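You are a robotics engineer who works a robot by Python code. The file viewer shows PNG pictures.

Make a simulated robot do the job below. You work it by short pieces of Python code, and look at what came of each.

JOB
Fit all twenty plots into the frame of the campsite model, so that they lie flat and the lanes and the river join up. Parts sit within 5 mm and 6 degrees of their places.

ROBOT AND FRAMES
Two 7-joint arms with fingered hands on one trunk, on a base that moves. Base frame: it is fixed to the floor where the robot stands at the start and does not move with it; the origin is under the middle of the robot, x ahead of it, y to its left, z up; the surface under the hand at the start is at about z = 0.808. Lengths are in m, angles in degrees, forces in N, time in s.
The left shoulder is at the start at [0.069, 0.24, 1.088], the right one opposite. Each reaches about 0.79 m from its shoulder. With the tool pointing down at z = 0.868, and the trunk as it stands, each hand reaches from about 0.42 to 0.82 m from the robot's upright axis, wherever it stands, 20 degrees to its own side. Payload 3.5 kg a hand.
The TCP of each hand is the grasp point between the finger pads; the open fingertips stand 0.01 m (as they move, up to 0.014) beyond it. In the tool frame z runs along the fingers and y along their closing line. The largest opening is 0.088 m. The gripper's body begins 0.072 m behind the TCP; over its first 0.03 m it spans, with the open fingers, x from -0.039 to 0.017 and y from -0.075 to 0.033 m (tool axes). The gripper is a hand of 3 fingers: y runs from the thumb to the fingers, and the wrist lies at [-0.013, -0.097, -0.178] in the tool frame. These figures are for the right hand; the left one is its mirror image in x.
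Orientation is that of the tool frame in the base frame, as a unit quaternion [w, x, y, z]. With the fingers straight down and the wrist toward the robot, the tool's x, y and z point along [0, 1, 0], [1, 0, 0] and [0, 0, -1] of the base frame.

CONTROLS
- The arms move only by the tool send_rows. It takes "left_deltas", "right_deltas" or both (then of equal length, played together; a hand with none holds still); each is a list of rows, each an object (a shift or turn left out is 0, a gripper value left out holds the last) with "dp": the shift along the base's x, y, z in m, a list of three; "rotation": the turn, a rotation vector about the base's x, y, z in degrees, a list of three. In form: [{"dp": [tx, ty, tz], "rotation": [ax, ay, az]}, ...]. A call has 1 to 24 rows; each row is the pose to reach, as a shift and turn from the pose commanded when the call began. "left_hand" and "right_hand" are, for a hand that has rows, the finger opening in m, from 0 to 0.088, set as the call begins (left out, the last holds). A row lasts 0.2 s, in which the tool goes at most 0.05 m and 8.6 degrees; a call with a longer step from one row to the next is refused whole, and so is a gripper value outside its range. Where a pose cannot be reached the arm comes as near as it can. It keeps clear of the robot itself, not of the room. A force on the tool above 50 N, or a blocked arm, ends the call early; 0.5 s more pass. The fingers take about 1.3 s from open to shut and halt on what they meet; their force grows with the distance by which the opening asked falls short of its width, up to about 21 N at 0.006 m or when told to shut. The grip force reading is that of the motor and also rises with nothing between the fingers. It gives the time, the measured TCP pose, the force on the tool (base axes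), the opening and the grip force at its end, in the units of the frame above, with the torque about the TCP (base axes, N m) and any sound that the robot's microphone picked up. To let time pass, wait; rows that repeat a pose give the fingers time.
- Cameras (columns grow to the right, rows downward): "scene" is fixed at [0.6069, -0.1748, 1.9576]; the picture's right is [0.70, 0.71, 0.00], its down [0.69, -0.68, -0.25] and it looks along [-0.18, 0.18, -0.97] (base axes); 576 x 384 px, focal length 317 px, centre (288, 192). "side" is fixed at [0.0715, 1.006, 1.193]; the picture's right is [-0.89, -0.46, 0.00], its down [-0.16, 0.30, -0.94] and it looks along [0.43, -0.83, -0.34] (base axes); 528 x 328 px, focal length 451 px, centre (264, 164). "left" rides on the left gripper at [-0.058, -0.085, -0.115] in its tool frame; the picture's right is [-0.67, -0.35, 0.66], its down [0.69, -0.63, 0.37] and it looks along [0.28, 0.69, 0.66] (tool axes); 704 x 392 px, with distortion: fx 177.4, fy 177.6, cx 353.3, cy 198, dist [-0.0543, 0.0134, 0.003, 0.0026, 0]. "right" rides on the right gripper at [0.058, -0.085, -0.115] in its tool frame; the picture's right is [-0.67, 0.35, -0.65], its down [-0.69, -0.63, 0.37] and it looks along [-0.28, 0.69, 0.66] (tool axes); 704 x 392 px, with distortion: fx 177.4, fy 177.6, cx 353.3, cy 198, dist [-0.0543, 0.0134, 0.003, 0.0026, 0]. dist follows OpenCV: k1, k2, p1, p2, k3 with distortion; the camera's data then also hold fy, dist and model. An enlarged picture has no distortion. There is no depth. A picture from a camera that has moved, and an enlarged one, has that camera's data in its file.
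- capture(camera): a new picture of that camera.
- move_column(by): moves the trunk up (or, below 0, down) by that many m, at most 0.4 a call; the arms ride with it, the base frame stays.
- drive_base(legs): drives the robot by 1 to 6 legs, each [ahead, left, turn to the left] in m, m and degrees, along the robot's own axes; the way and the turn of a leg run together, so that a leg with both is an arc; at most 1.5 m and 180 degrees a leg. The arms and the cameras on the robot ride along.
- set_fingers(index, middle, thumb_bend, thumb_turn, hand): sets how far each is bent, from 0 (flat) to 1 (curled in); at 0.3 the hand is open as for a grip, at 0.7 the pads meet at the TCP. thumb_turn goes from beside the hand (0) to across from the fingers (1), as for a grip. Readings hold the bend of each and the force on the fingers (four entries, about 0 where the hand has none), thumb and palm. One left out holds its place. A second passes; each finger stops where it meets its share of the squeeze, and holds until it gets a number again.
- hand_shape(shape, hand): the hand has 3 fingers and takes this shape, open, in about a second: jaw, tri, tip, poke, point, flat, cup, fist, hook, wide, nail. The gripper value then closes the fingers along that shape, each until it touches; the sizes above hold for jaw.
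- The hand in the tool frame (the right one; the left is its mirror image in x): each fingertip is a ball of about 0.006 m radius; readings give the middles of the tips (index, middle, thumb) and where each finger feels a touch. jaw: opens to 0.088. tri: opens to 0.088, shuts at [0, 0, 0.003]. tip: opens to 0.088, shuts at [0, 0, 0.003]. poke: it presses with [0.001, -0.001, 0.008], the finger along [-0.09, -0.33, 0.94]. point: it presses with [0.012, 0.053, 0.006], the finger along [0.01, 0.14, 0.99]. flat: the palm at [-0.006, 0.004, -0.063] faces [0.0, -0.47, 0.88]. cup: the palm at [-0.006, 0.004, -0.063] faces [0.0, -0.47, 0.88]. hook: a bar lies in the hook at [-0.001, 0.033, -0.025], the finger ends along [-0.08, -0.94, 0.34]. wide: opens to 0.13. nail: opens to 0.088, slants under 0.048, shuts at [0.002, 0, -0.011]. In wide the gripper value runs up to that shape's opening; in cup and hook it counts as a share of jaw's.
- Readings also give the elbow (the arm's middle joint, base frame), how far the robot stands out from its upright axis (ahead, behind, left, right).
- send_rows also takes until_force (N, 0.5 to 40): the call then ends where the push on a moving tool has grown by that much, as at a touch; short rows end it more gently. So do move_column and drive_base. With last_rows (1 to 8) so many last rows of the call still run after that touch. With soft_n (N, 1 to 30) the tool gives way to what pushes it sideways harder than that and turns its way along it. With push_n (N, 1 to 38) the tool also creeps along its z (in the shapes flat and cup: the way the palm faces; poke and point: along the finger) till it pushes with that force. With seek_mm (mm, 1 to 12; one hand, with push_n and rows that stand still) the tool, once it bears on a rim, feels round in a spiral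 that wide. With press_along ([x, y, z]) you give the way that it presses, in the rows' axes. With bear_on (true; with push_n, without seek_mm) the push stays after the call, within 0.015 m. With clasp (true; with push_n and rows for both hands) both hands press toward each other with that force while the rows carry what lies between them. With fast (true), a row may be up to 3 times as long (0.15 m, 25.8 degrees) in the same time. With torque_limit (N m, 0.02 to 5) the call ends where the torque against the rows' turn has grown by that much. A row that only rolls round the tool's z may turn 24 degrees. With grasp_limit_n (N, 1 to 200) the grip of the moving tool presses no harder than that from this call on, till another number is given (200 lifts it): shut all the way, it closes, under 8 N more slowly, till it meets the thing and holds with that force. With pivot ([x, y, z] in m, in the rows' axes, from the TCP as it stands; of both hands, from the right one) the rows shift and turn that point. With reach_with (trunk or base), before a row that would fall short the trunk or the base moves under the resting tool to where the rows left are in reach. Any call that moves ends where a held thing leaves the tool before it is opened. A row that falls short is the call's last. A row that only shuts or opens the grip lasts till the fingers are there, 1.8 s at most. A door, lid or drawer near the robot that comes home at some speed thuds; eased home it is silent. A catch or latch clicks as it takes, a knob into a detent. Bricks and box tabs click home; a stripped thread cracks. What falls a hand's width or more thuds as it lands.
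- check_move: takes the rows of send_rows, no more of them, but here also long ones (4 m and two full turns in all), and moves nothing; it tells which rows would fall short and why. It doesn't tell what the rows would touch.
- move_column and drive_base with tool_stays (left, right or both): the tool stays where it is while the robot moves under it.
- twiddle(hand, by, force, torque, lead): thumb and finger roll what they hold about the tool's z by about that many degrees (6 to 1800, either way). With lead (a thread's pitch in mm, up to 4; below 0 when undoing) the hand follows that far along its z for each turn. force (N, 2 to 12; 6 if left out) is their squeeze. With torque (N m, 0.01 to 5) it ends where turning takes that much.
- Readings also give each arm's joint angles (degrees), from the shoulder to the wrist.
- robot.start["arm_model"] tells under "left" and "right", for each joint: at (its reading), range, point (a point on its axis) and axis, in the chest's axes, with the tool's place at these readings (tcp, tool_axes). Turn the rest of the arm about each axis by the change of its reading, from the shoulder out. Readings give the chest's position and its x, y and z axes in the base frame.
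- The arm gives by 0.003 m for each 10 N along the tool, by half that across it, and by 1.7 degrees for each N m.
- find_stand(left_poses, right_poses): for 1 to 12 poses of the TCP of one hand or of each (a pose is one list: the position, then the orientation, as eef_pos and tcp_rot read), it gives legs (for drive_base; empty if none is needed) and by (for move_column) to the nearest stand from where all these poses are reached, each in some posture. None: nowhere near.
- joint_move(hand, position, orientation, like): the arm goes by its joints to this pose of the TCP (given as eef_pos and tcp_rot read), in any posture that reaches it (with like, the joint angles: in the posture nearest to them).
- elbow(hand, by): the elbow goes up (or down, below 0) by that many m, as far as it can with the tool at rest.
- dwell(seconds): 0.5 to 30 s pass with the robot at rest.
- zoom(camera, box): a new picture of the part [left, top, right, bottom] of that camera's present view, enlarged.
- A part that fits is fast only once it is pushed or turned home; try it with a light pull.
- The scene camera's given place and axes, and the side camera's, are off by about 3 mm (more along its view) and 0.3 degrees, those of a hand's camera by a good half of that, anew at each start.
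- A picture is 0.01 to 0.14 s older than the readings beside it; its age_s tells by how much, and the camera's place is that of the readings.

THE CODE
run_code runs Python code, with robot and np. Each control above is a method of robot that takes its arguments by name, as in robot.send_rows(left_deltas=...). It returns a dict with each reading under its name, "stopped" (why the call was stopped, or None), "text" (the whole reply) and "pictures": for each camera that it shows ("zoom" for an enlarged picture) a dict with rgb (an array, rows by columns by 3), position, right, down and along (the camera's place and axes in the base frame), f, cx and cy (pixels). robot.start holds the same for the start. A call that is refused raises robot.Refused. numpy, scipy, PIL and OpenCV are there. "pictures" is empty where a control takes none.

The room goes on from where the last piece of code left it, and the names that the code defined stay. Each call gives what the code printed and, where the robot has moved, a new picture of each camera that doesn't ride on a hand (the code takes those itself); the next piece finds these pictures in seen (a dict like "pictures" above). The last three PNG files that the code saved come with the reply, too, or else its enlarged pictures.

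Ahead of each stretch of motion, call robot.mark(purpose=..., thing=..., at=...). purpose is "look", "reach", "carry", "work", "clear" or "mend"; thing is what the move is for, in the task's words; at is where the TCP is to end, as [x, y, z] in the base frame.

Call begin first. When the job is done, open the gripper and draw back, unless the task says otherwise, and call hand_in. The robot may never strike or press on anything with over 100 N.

Request:
begin()

```text
The code runs in /workdir/runs/start0.
clock: 0.0
left_eef_pos: [0.4005, 0.3938, 1.0549]
left_tcp_rot: [0.0, 0.707, 0.707, 0.001]
left_force: [0.1, 0.2, 0.5]
left_moment: [0.01, -0.02, 0.02]
left_finger_gap: 0.0877
left_grasp_force: 0.0
left_shape: jaw
left_bend: [0.3, 0.3, 0.3, 0.97]
left_finger forces: [0.0, 0.0, 0.0, 0.0, 0.1, 0.0]
left_fingertips: [[-0.0045, 0.049, 0.0017], [0.009, 0.0502, 0.0029], [-0.0005, -0.0505, 0.0014]]
left_joint angles: [-7.1, 90.1, 50.1, 125.8, 119.7, -101.8, 66.2]
left_elbow: [0.0838, 0.5431, 1.1089]
right_eef_pos: [0.4042, 0.0162, 1.0802]
right_tcp_rot: [0.0, 0.707, 0.707, -0.002]
right_force: [0.0, 0.0, 0.2]
right_moment: [0.02, 0.0, 0.04]
right_finger_gap: 0.0876
right_grasp_force: 0.2
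right_shape: jaw
right_bend: [0.3, 0.3, 0.3, 0.97]
right_finger forces: [0.0, 0.1, 0.1, 0.1, 0.0, 0.0]
right_fingertips: [[0.0041, 0.0487, 0.0017], [-0.0092, 0.0504, 0.0036], [0.0002, -0.0503, 0.0013]]
right_joint angles: [131.0, 44.4, -76.5, 119.3, -128.7, 110.6, -111.9]
right_elbow: [0.3403, -0.2834, 1.2812]
trunk travel left (down, up): [-0.175, 0.28]
robot x, y, heading: [-0.0019, 0.0014, -0.1]
stands out: [0.469, 0.23, 0.609, 0.337]
chest position: [0.0349, 0.0019, 1.0951]
chest axes: [[0.9782, -0.0003, -0.2076], [0.0, 1.0, -0.0015], [0.2076, 0.0015, 0.9782]]
at 0 s; pictures: scene, side
```

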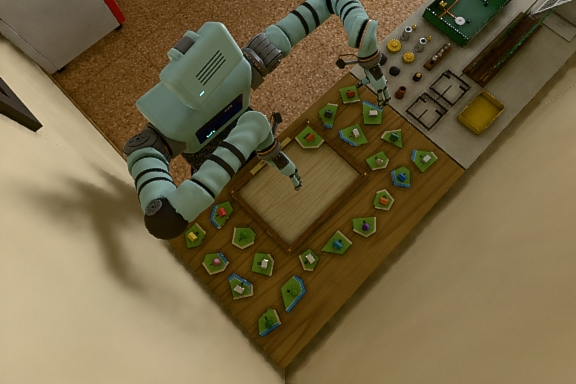

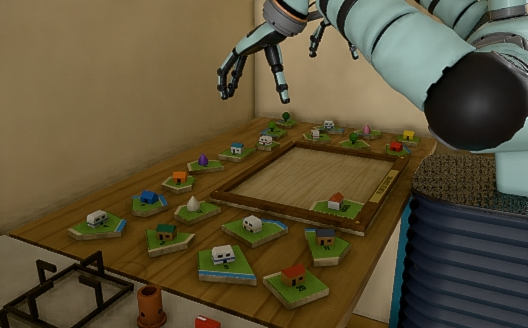

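```python
from PIL import Image
import cv2, json, os
print(robot.start.keys())
for k,v in robot.start['pictures'].items():
    print(k,{a:(b if a!='rgb' else b.shape) for a,b in v.items()})
z=robot.zoom(camera='scene',box=[170,70,460,350])
p=z['pictures']['zoom']; print({a:(b if a!='rgb' else b.shape) for a,b in p.items()})
Image.fromarray(p['rgb']).save('a.png')
l=robot.capture(camera='left'); r=robot.capture(camera='right')
Image.fromarray(l['pictures']['left']['rgb']).save('l.png')
Image.fromarray(r['pictures']['right']['rgb']).save('r.png')
print({a:(b if a!='rgb' else b.shape) for a,b in r['pictures']['right'].items()})
print(robot.start['arm_model'])
```

```text
dict_keys(['stopped', 'text', 'clock', 'left_eef_pos', 'left_tcp_rot', 'left_force', 'left_moment', 'left_finger_gap', 'left_grasp_force', 'left_shape', 'left_bend', 'left_finger forces', 'left_fingertips', 'left_joint angles', 'left_elbow', 'right_eef_pos', 'right_tcp_rot', 'right_force', 'right_moment', 'right_finger_gap', 'right_grasp_force', 'right_shape', 'right_bend', 'right_finger forces', 'right_fingertips', 'right_joint angles', 'right_elbow', 'trunk travel left (down, up)', 'robot x, y, heading', 'stands out', 'chest position', 'chest axes', 'pictures', 'arm_model'])
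scene {'position': array([ 0.6069, -0.1748,  1.9576]), 'right': array([0.7035, 0.7107, 0.    ]), 'down': array([ 0.6877, -0.6808, -0.252 ]), 'along': array([-0.1791,  0.1773, -0.9677]), 'f': 317.1, 'cx': 288.0, 'cy': 192.0, 'age_s': 0.047, 'rgb': (384, 576, 3)}
right {'position': array([0.3187, 0.0748, 1.1947]), 'right': array([ 0.3516, -0.6688,  0.6551]), 'down': array([-0.6297, -0.6868, -0.3632]), 'along': array([ 0.6927, -0.2848, -0.6626]), 'f': 177.4, 'cx': 353.3, 'cy': 198.0, 'fy': 177.6, 'dist': array([-0.0543,  0.0134,  0.003 ,  0.0026,  0.    ]), 'model': 'radial', 'age_s': 0.039, 'rgb': (392, 704, 3)}
left {'position': array([0.3151, 0.3365, 1.1691]), 'right': array([-0.3479, -0.6695, -0.6563]), 'down': array([-0.6292,  0.6857, -0.366 ]), 'along': array([ 0.6951,  0.2856, -0.6597]), 'f': 177.4, 'cx': 353.3, 'cy': 198.0, 'fy': 177.6, 'dist': array([-0.0543,  0.0134,  0.003 ,  0.0026,  0.    ]), 'model': 'radial', 'age_s': 0.045, 'rgb': (392, 704, 3)}
side {'position': array([0.0715, 1.006 , 1.193 ]), 'right': array([-0.8884, -0.459 ,  0.    ]), 'down': array([-0.1568,  0.3035, -0.9398]), 'along': array([ 0.4314, -0.835 , -0.3417]), 'f': 450.6, 'cx': 264.0, 'cy': 164.0, 'age_s': 0.096, 'rgb': (328, 528, 3)}
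{'position': array([ 0.6069, -0.1748,  1.9576]), 'right': array([0.7035, 0.7107, 0.    ]), 'down': array([ 0.6877, -0.6808, -0.252 ]), 'along': array([-0.1791,  0.1773, -0.9677]), 'f': 434.9, 'cx': 251.0, 'cy': 167.3, 'age_s': 0.047, 'rgb': (384, 576, 3)}
{'position': array([0.3187, 0.0748, 1.1947]), 'right': array([ 0.3516, -0.6688,  0.6551]), 'down': array([-0.6297, -0.6868, -0.3632]), 'along': array([ 0.6927, -0.2848, -0.6626]), 'f': 177.4, 'cx': 353.3, 'cy': 198.0, 'fy': 177.6, 'dist': array([-0.0543,  0.0134,  0.003 ,  0.0026,  0.    ]), 'model': 'radial', 'age_s': 0.039, 'rgb': (392, 704, 3)}
{'left': {'at': [-7.1, 90.14, 50.09, 125.77, 119.66, -101.76, 66.18], 'range': [[-66.0, 170.0], [-23.0, 147.0], [-147.0, 147.0], [2.0, 144.0], [-164.0, 164.0], [-164.0, 164.0], [-172.0, 172.0]], 'point': [[0.0367, 0.1714, 0.001], [0.0342, 0.2387, 0.0012], [0.0309, 0.329, 0.0018], [0.0441, 0.5403, 0.0229], [0.1113, 0.5123, 0.0854], [0.2299, 0.4023, 0.1932], [0.2715, 0.4024, 0.1572]], 'axis': [[0.0011, -0.9549, -0.2969], [0.9926, 0.037, -0.1153], [0.0366, -0.9993, -0.006], [0.6873, 0.0295, -0.7257], [-0.61, 0.5659, -0.5547], [-0.8964, -0.3496, -0.2726], [-0.7562, -0.0019, 0.6543]], 'slides': [False, False, False, False, False, False, False], 'tcp': [0.362, 0.39, 0.0397], 'tool_axes': [[-0.0005, 1.0, 0.0022], [0.9777, 0.0001, 0.2102], [0.2102, 0.0023, -0.9777]]}, 'right': {'at': [130.99, 44.42, -76.48, 119.34, -128.68, 110.63, -111.89], 'range': [[-66.0, 170.0], [-23.0, 147.0], [-147.0, 147.0], [2.0, 144.0], [-164.0, 164.0], [-164.0, 164.0], [-172.0, 172.0]], 'point': [[0.0368, -0.1747, 0.0005], [0.0518, -0.2323, 0.0319], [0.1122, -0.2563, 0.0946], [0.2585, -0.2845, 0.2465], [0.2624, -0.1887, 0.2511], [0.2295, -0.0001, 0.2178], [0.271, 0.0, 0.1817]], 'axis': [[-0.0005, -0.9558, 0.2941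], [0.6581, -0.2218, -0.7196], [0.6693, -0.2656, 0.6939], [-0.7205, -0.0037, 0.6935], [-0.1696, 0.9706, -0.1711], [-0.1494, 0.3246, -0.934], [0.7551, 0.002, -0.6556]], 'slides': [False, False, False, False, False, False, False], 'tcp': [0.3613, 0.013, 0.0641], 'tool_axes': [[-0.0009, 1.0, 0.002], [0.978, 0.0005, 0.2085], [0.2085, 0.0021, -0.978]]}}
at 0 s; pictures: a.png, l.png, r.png
```

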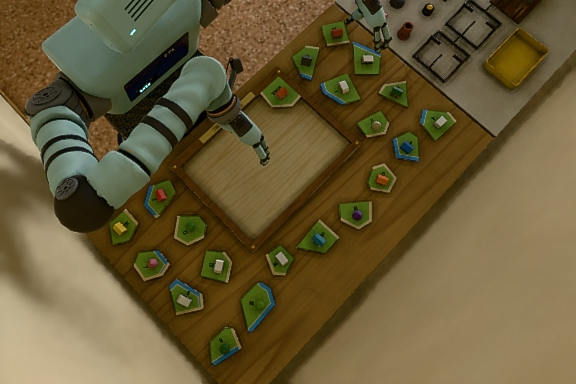

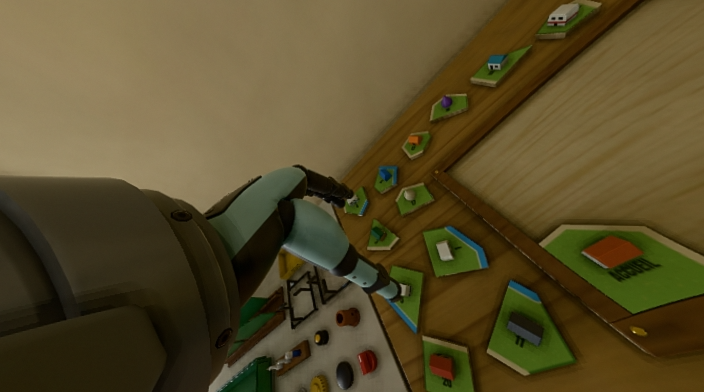

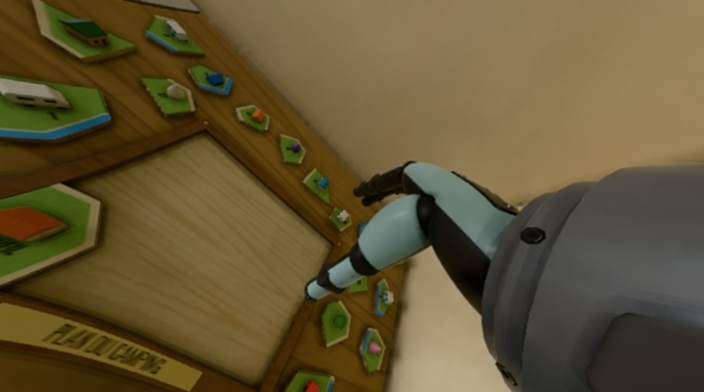

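```python
def proj(p,P):
    P=np.asarray(P,float); d=P-p['position']
    x=d@p['right']; y=d@p['down']; z=d@p['along']
    xn=x/z; yn=y/z
    if 'dist' in p and p.get('dist') is not None:
        k1,k2,p1,p2,k3=p['dist']; r2=xn*xn+yn*yn
        f=1+k1*r2+k2*r2**2+k3*r2**3
        xn,yn=xn*f+2*p1*xn*yn+p2*(r2+2*xn*xn), yn*f+p1*(r2+2*yn*yn)+2*p2*xn*yn
    u=p['f']*xn+p['cx']; v=p.get('fy',p['f'])*yn+p['cy']
    u=np.where(z>0,u,-1e4); v=np.where(z>0,v,-1e4)
    return np.stack([u,v],-1)
def ray(p,uv):
    uv=np.asarray(uv,float)
    x=(uv[...,0]-p['cx'])/p['f']; y=(uv[...,1]-p['cy'])/p.get('fy',p['f'])
    if 'dist' in p and p.get('dist') is not None:
        k1,k2,p1,p2,k3=p['dist']; x0,y0=x,y
        for i in range(30):
            r2=x*x+y*y; f=1+k1*r2+k2*r2**2+k3*r2**3
            x,y=(x0-2*p1*x*y-p2*(r2+2*x*x))/f,(y0-p1*(r2+2*y*y)-2*p2*x*y)/f
    return x[...,None]*p['right']+y[...,None]*p['down']+p['along']
def backp(p,uv,z):
    d=ray(p,uv); t=(z-p['position'][2])/d[...,2]
    return p['position']+t[...,None]*d
def zoom(cam,box):
    return robot.zoom(camera=cam,box=[float(b) for b in box])['pictures']['zoom']
def tiles(cam,x0,y0,x1,y1,w=96,h=64,sx=84,sy=54):
    T=[]
    for y in np.arange(y0,y1-h+sy,sy):
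        for x in np.arange(x0,x1-w+sx,sx):
            T.append(zoom(cam,[x,y,x+w,y+h]))
    return T
# ortho: image up = +x, image left = +y
def ortho(T,z,xr,yr,res):
    xs=np.arange(xr[1],xr[0],-res); ys=np.arange(yr[1],yr[0],-res)
    X,Y=np.meshgrid(xs,ys,indexing='ij'); P=np.stack([X,Y,np.full_like(X,z)],-1)
    acc=np.zeros(X.shape+(3,)); W=np.zeros(X.shape)
    for p in T:
        uv=proj(p,P).astype(np.float32)-0.5
        h,w=p['rgb'].shape[:2]
        wt=np.clip(np.minimum(np.minimum(uv[...,0],w-1-uv[...,0]),np.minimum(uv[...,1],h-1-uv[...,1])),0,40)
        if wt.max()<=0: continue
        im=cv2.remap(p['rgb'],uv[...,0],uv[...,1],cv2.INTER_CUBIC)
        acc+=im*wt[...,None]; W+=wt
    return (acc/np.maximum(W,1e-6)[...,None]).astype(np.uint8)
import time
t=time.time()
T0=tiles('scene',165,70,455,350)
print(len(T0),time.time()-t,T0[0]['rgb'].shape,T0[0]['f'],T0[0]['cx'],T0[0]['cy'])
o=ortho(T0,0.815,(0.15,0.85),(-0.6,0.6),0.0007)
Image.fromarray(o).save('a.png')
```

```text
20 7.120724439620972 (384, 576, 3) 1902.8 738.0 732.0
at 0 s; pictures: a.png
```

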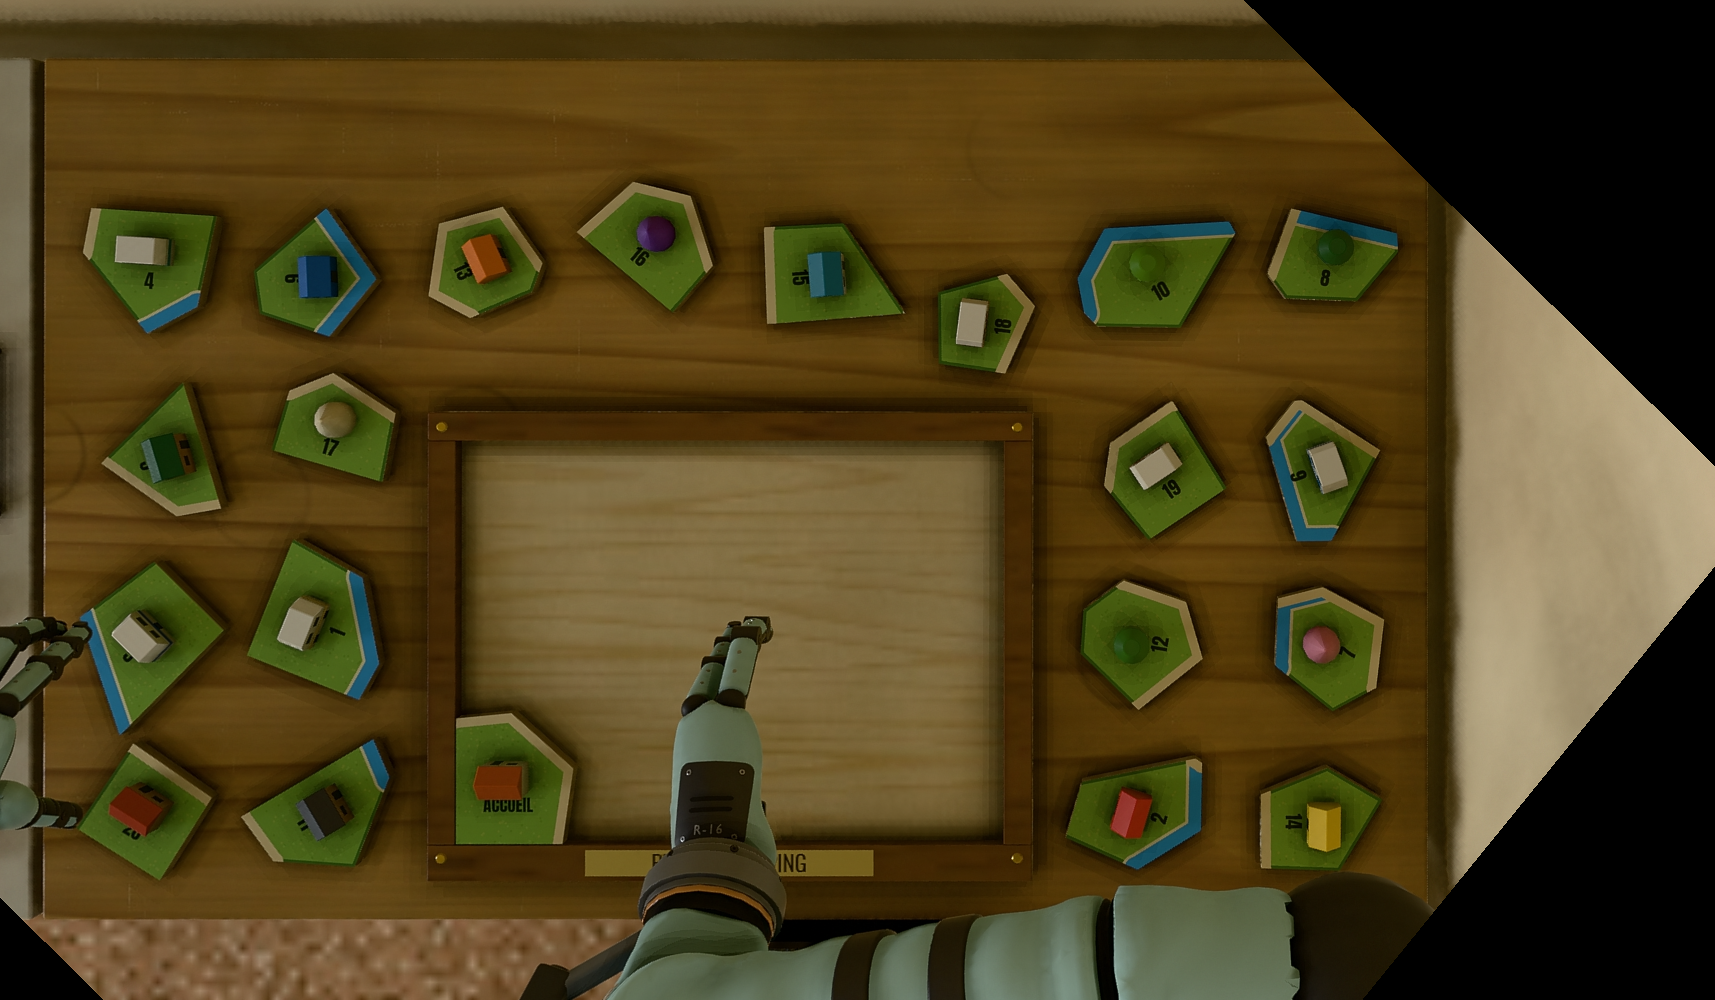

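```python
S0=tiles('side',50,100,450,328,w=88,h=328/6,sx=76,sy=44)
print(len(S0),S0[0]['rgb'].shape,S0[0]['f'])
side=robot.start['pictures']['side']; scene=robot.start['pictures']['scene']
def mosaic(T,base,box,s):
    us=np.arange(box[0],box[2],1/s)+0.5/s; vs=np.arange(box[1],box[3],1/s)+0.5/s
    U,V=np.meshgrid(us,vs); P=base['position']+ray(base,np.stack([U,V],-1))
    acc=np.zeros(U.shape+(3,)); W=np.zeros(U.shape)
    for p in T:
        uv=proj(p,P).astype(np.float32)-0.5
        h,w=p['rgb'].shape[:2]
        wt=np.clip(np.minimum(np.minimum(uv[...,0],w-1-uv[...,0]),np.minimum(uv[...,1],h-1-uv[...,1])),0,40)
        if wt.max()<=0: continue
        im=cv2.remap(p['rgb'],uv[...,0],uv[...,1],cv2.INTER_CUBIC)
        acc+=im*wt[...,None]; W+=wt
    q=dict(base); q['rgb']=(acc/np.maximum(W,1e-6)[...,None]).astype(np.uint8)
    q['f']=base['f']*s; q['cx']=(base['cx']-box[0])*s; q['cy']=(base['cy']-box[1])*s
    return q
SM=mosaic(S0,side,[50,100,450,328],6)
TM=mosaic(T0,scene,[165,70,455,350],6)
Image.fromarray(SM['rgb'][400:,:1800]).save('a.png')
Image.fromarray(SM['rgb'][:700,700:]).save('b.png')
import pickle
pickle.dump((T0,S0,SM,TM,scene,side),open('start.pkl','wb'))
```

```text
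Traceback (most recent call last):
  File "code3", line 2, in <module>
    S0=tiles('side',50,100,450,328,w=88,h=328/6,sx=76,sy=44)
  File "code2", line 31, in tiles
    T.append(zoom(cam,[x,y,x+w,y+h]))
             ~~~~^^^^^^^^^^^^^^^^^^^
  File "code2", line 26, in zoom
    return robot.zoom(camera=cam,box=[float(b) for b in box])['pictures']['zoom']
           ~~~~~~~~~~^^^^^^^^^^^^^^^^^^^^^^^^^^^^^^^^^^^^^^^^
Refused: 330.6666666666667 is not a number from 0 to 328
at 0 s; pictures: 046_zoom.png, 047_zoom.png, 048_zoom.png
```

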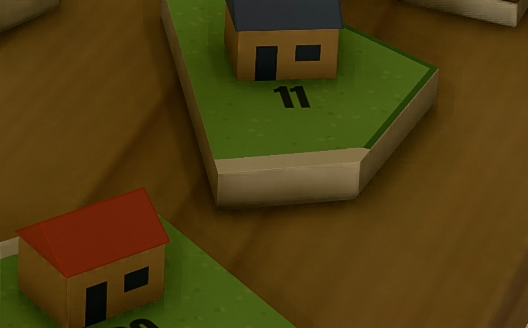

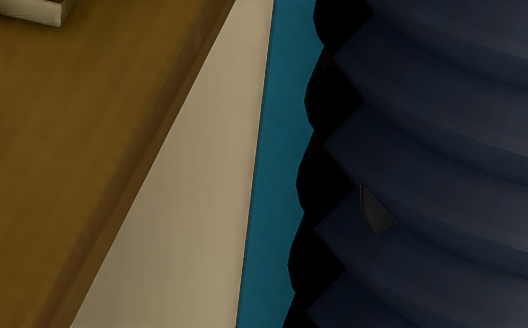

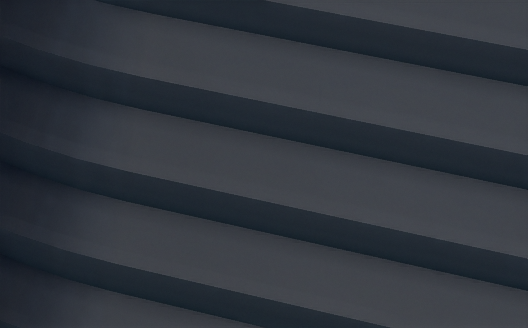

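```python
S0=tiles('side',50,96,430,320,w=88,h=328/6,sx=76,sy=44)
print(len(S0),S0[0]['rgb'].shape,S0[0]['f'])
side=robot.start['pictures']['side']; scene=robot.start['pictures']['scene']
def mosaic(T,base,box,s):
    us=np.arange(box[0],box[2],1/s)+0.5/s; vs=np.arange(box[1],box[3],1/s)+0.5/s
    U,V=np.meshgrid(us,vs); P=base['position']+ray(base,np.stack([U,V],-1))
    acc=np.zeros(U.shape+(3,)); W=np.zeros(U.shape)
    for p in T:
        uv=proj(p,P).astype(np.float32)-0.5
        h,w=p['rgb'].shape[:2]
        wt=np.clip(np.minimum(np.minimum(uv[...,0],w-1-uv[...,0]),np.minimum(uv[...,1],h-1-uv[...,1])),0,40)
        if wt.max()<=0: continue
        im=cv2.remap(p['rgb'],uv[...,0],uv[...,1],cv2.INTER_CUBIC)
        acc+=im*wt[...,None]; W+=wt
    q=dict(base); q['rgb']=(acc/np.maximum(W,1e-6)[...,None]).astype(np.uint8)
    q['f']=base['f']*s; q['cx']=(base['cx']-box[0])*s; q['cy']=(base['cy']-box[1])*s
    return q
SM=mosaic(S0,side,[50,96,430,324],6)
TM=mosaic(T0,scene,[165,70,455,350],6)
Image.fromarray(SM['rgb'][400:,:1900]).save('a.png')
Image.fromarray(SM['rgb'][:800,600:]).save('b.png')
import pickle
pickle.dump((T0,S0,SM,TM,scene,side),open('start.pkl','wb'))
```

```text
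25 (328, 528, 3) 2701.9
at 0 s; pictures: a.png, b.png
```

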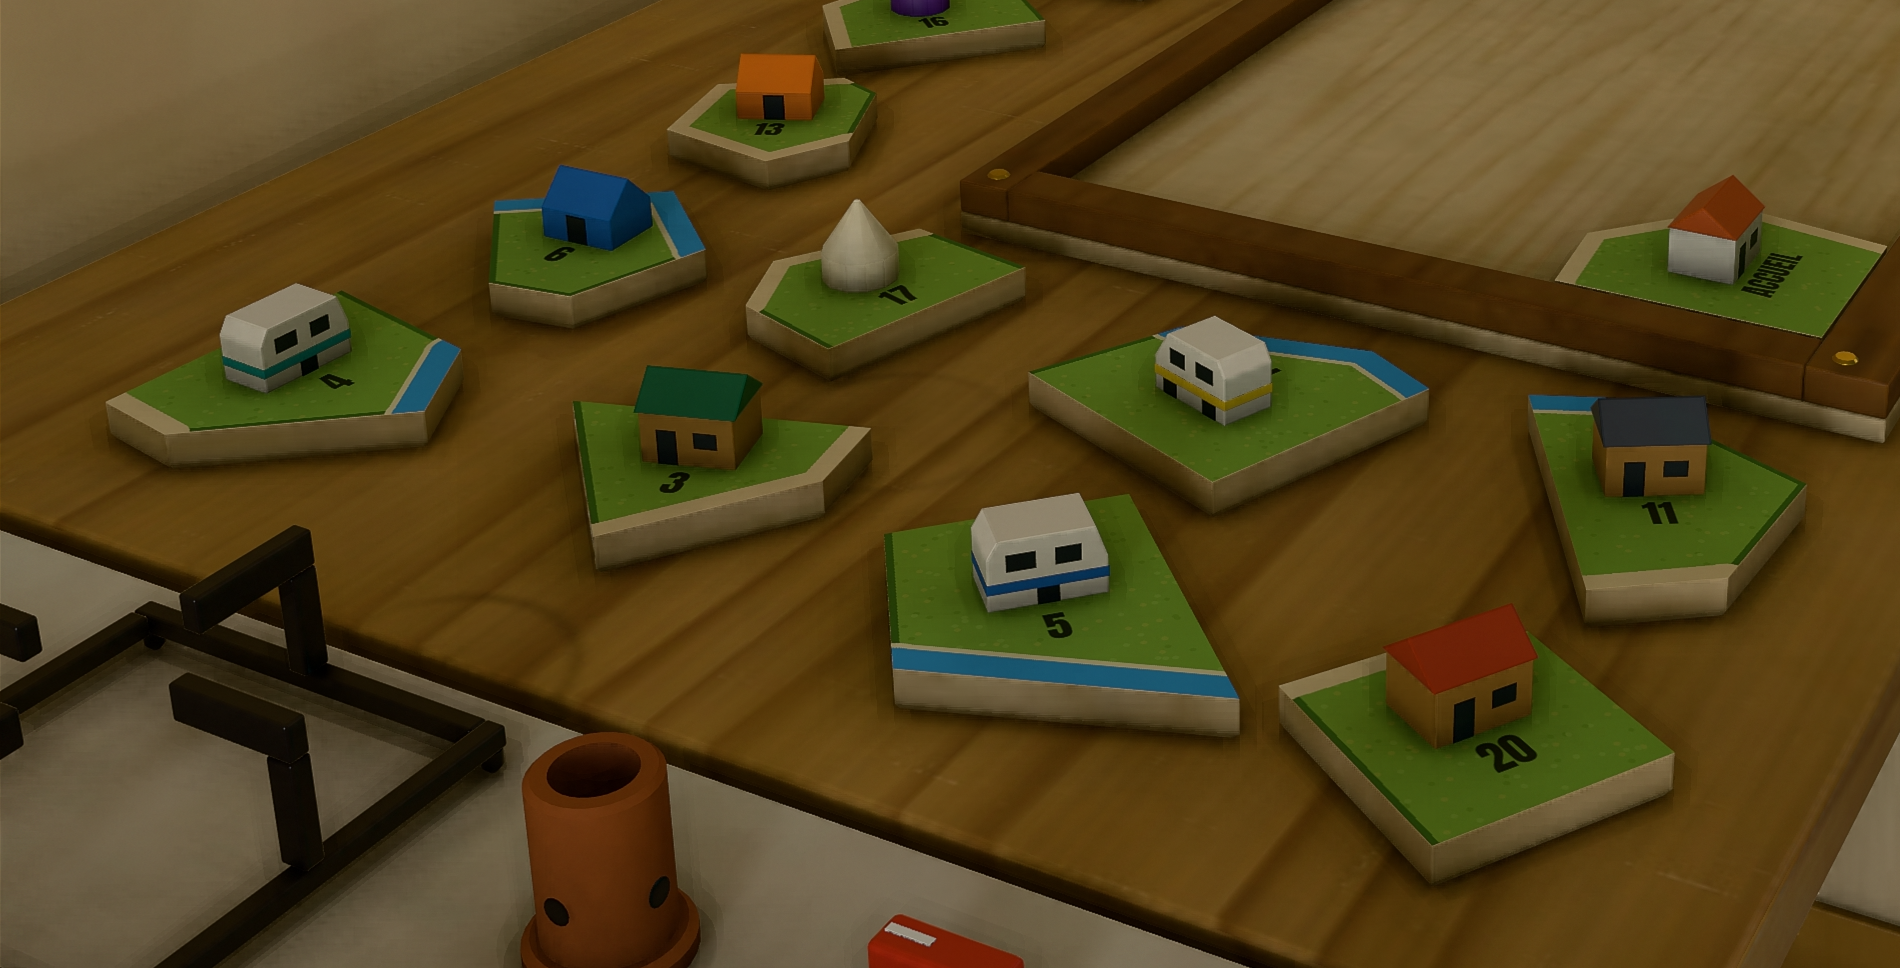

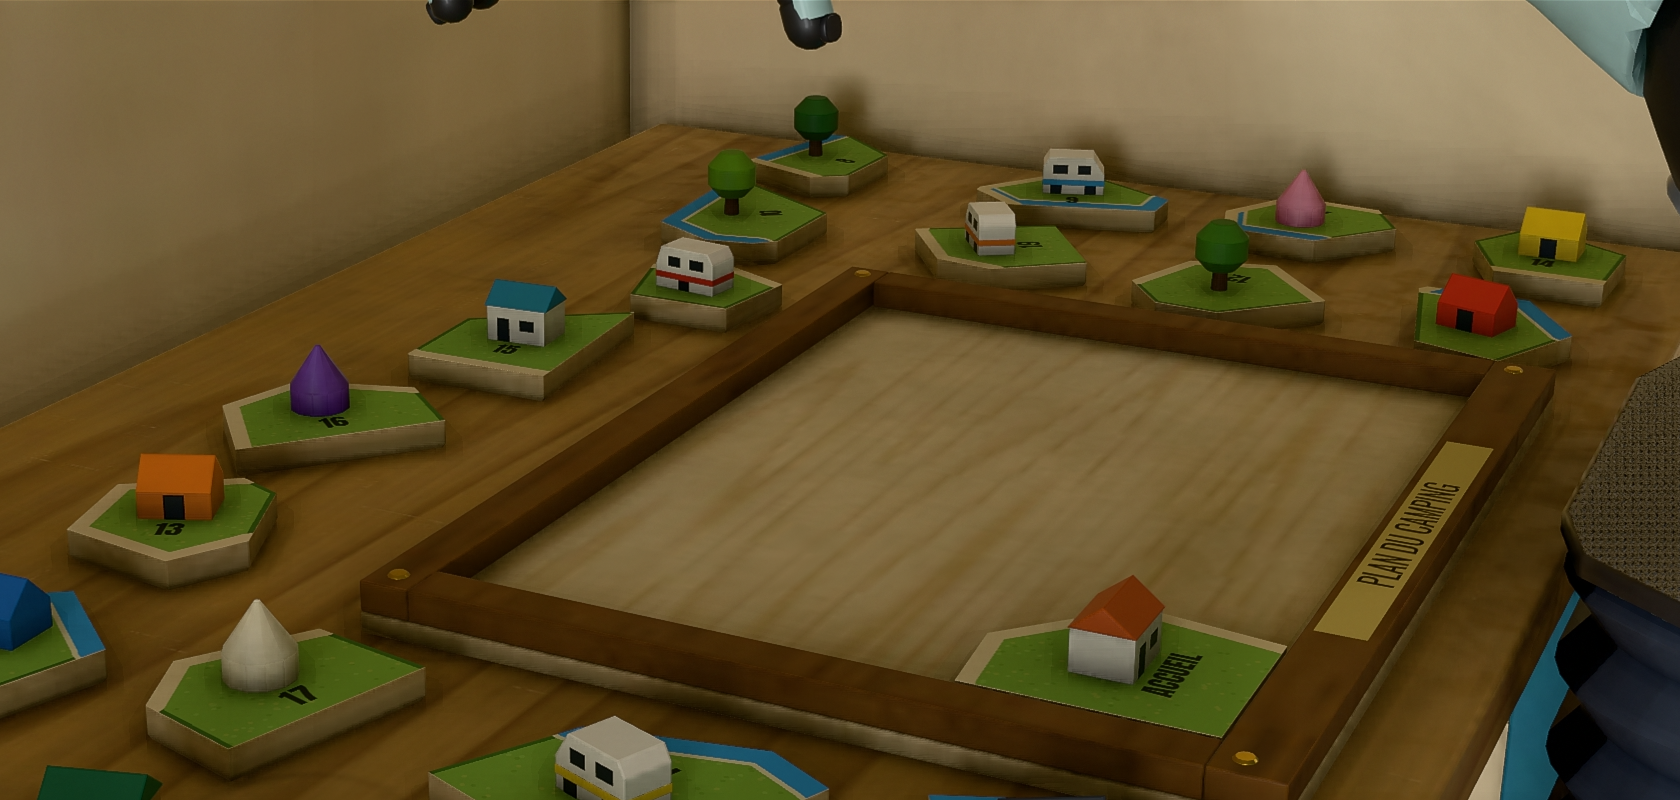

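```python
def tri(pairs):
    A=np.zeros((3,3)); b=np.zeros(3)
    for o,d in pairs:
        d=d/np.linalg.norm(d); M=np.eye(3)-np.outer(d,d); A+=M; b+=M@o
    X=np.linalg.solve(A,b)
    return X,[np.linalg.norm(np.cross(X-o,d/np.linalg.norm(d))) for o,d in pairs]
def o2w(u,v): return np.array([0.85-v*0.0007,0.6-u*0.0007,0.815])
for name,(u,v),(a,b) in [('nailFL',(441,427),(999,574)),('nailFR',(1017,427),(1462,273)),('nailNR',(1017,858),(2113,369)),('nailNL',(441,859),(1845,758)),
   ('17tip',(333,420),(857,600)),('20',(132,744),(1280,1087)),('20b',(160,879),(1673,1153)),('11',(242,817),(1585,977)),('4',(92,208),(107,802)),('acc',(456,717),(1556,680)),('accb',(563,844),(1887,647)),('15',(764,227),(1009,354)),('15b',(767,323),(1144,375))]:
    X,e=tri([(scene['position'],o2w(u,v)-scene['position']),(side['position'],ray(SM,(a,b)))])
    print(name,X.round(4),np.round(e,4))
cen={4:(150,262),6:(315,272),13:(485,262),16:(650,245),15:(828,272),18:(982,323),10:(1152,272),8:(1330,255),3:(168,452),17:(335,428),5:(150,645),1:(315,620),20:(146,810),11:(318,805),19:(1162,470),9:(1322,470),12:(1140,643),7:(1329,647),2:(1137,812),14:(1318,818),0:(513,778)}
cen={k:o2w(*v)[:2] for k,v in cen.items()}
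```

```text
nailFL [0.5518 0.2894 0.8204] [0.0005 0.0005]
nailFR [ 0.5529 -0.1114  0.8191] [0.0017 0.0017]
nailNR [ 0.2532 -0.1116  0.8196] [0.0023 0.0023]
nailNL [0.2522 0.2893 0.8208] [0.0017 0.0017]
17tip [0.5588 0.3583 0.8361] [0.0023 0.0023]
20 [0.3293 0.5084 0.8139] [0.0004 0.0004]
20b [0.2351 0.4891 0.8135] [0.001 0.001]
11 [0.2796 0.4306 0.8159] [0.0014 0.0014]
4 [0.7042 0.5365 0.8127] [0.0006 0.0006]
acc [0.3498 0.2789 0.8202] [0.0005 0.0005]
accb [0.2626 0.2048 0.8198] [0.0019 0.0019]
15 [0.6918 0.0663 0.811 ] [0.0005 0.0005]
15b [0.6246 0.0642 0.8114] [0.0007 0.0007]
at 0 s; pictures: none, as the robot has not moved
```

```python
from PIL import ImageDraw
R=0.00025; H=0.07
def crop(T,c,z,H=H,R=R):
    return ortho(T,z,(c[0]-H,c[0]+H),(c[1]-H,c[1]+H),R)[:int(round(2*H/R)),:int(round(2*H/R))]
CR={k:crop(T0,c,0.814 if k else 0.820) for k,c in cen.items()}
def sheet(ims,n,name,gain=1.5):
    rows=[]
    ims=list(ims)
    while len(ims)%n: ims.append(np.zeros_like(ims[0]))
    for i in range(0,len(ims),n): rows.append(np.hstack(ims[i:i+n]))
    Image.fromarray(np.clip(np.vstack(rows)*float(gain),0,255).astype(np.uint8)).save(name)
def grid(im,k):
    im=im.copy()
    for t in range(0,im.shape[0],100):
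        im[t,:8]=255; im[:8,t]=255
    cv2.putText(im,str(k),(12,35),0,1,(255,255,255),2)
    return im
ks=list(range(0,21))
sheet([grid(CR[k],k) for k in ks[:9]],3,'a.png'); sheet([grid(CR[k],k) for k in ks[9:15]],3,'b.png'); sheet([grid(CR[k],k) for k in ks[15:]],3,'c.png')
```

```text
at 0 s; pictures: a.png, b.png, c.png
```

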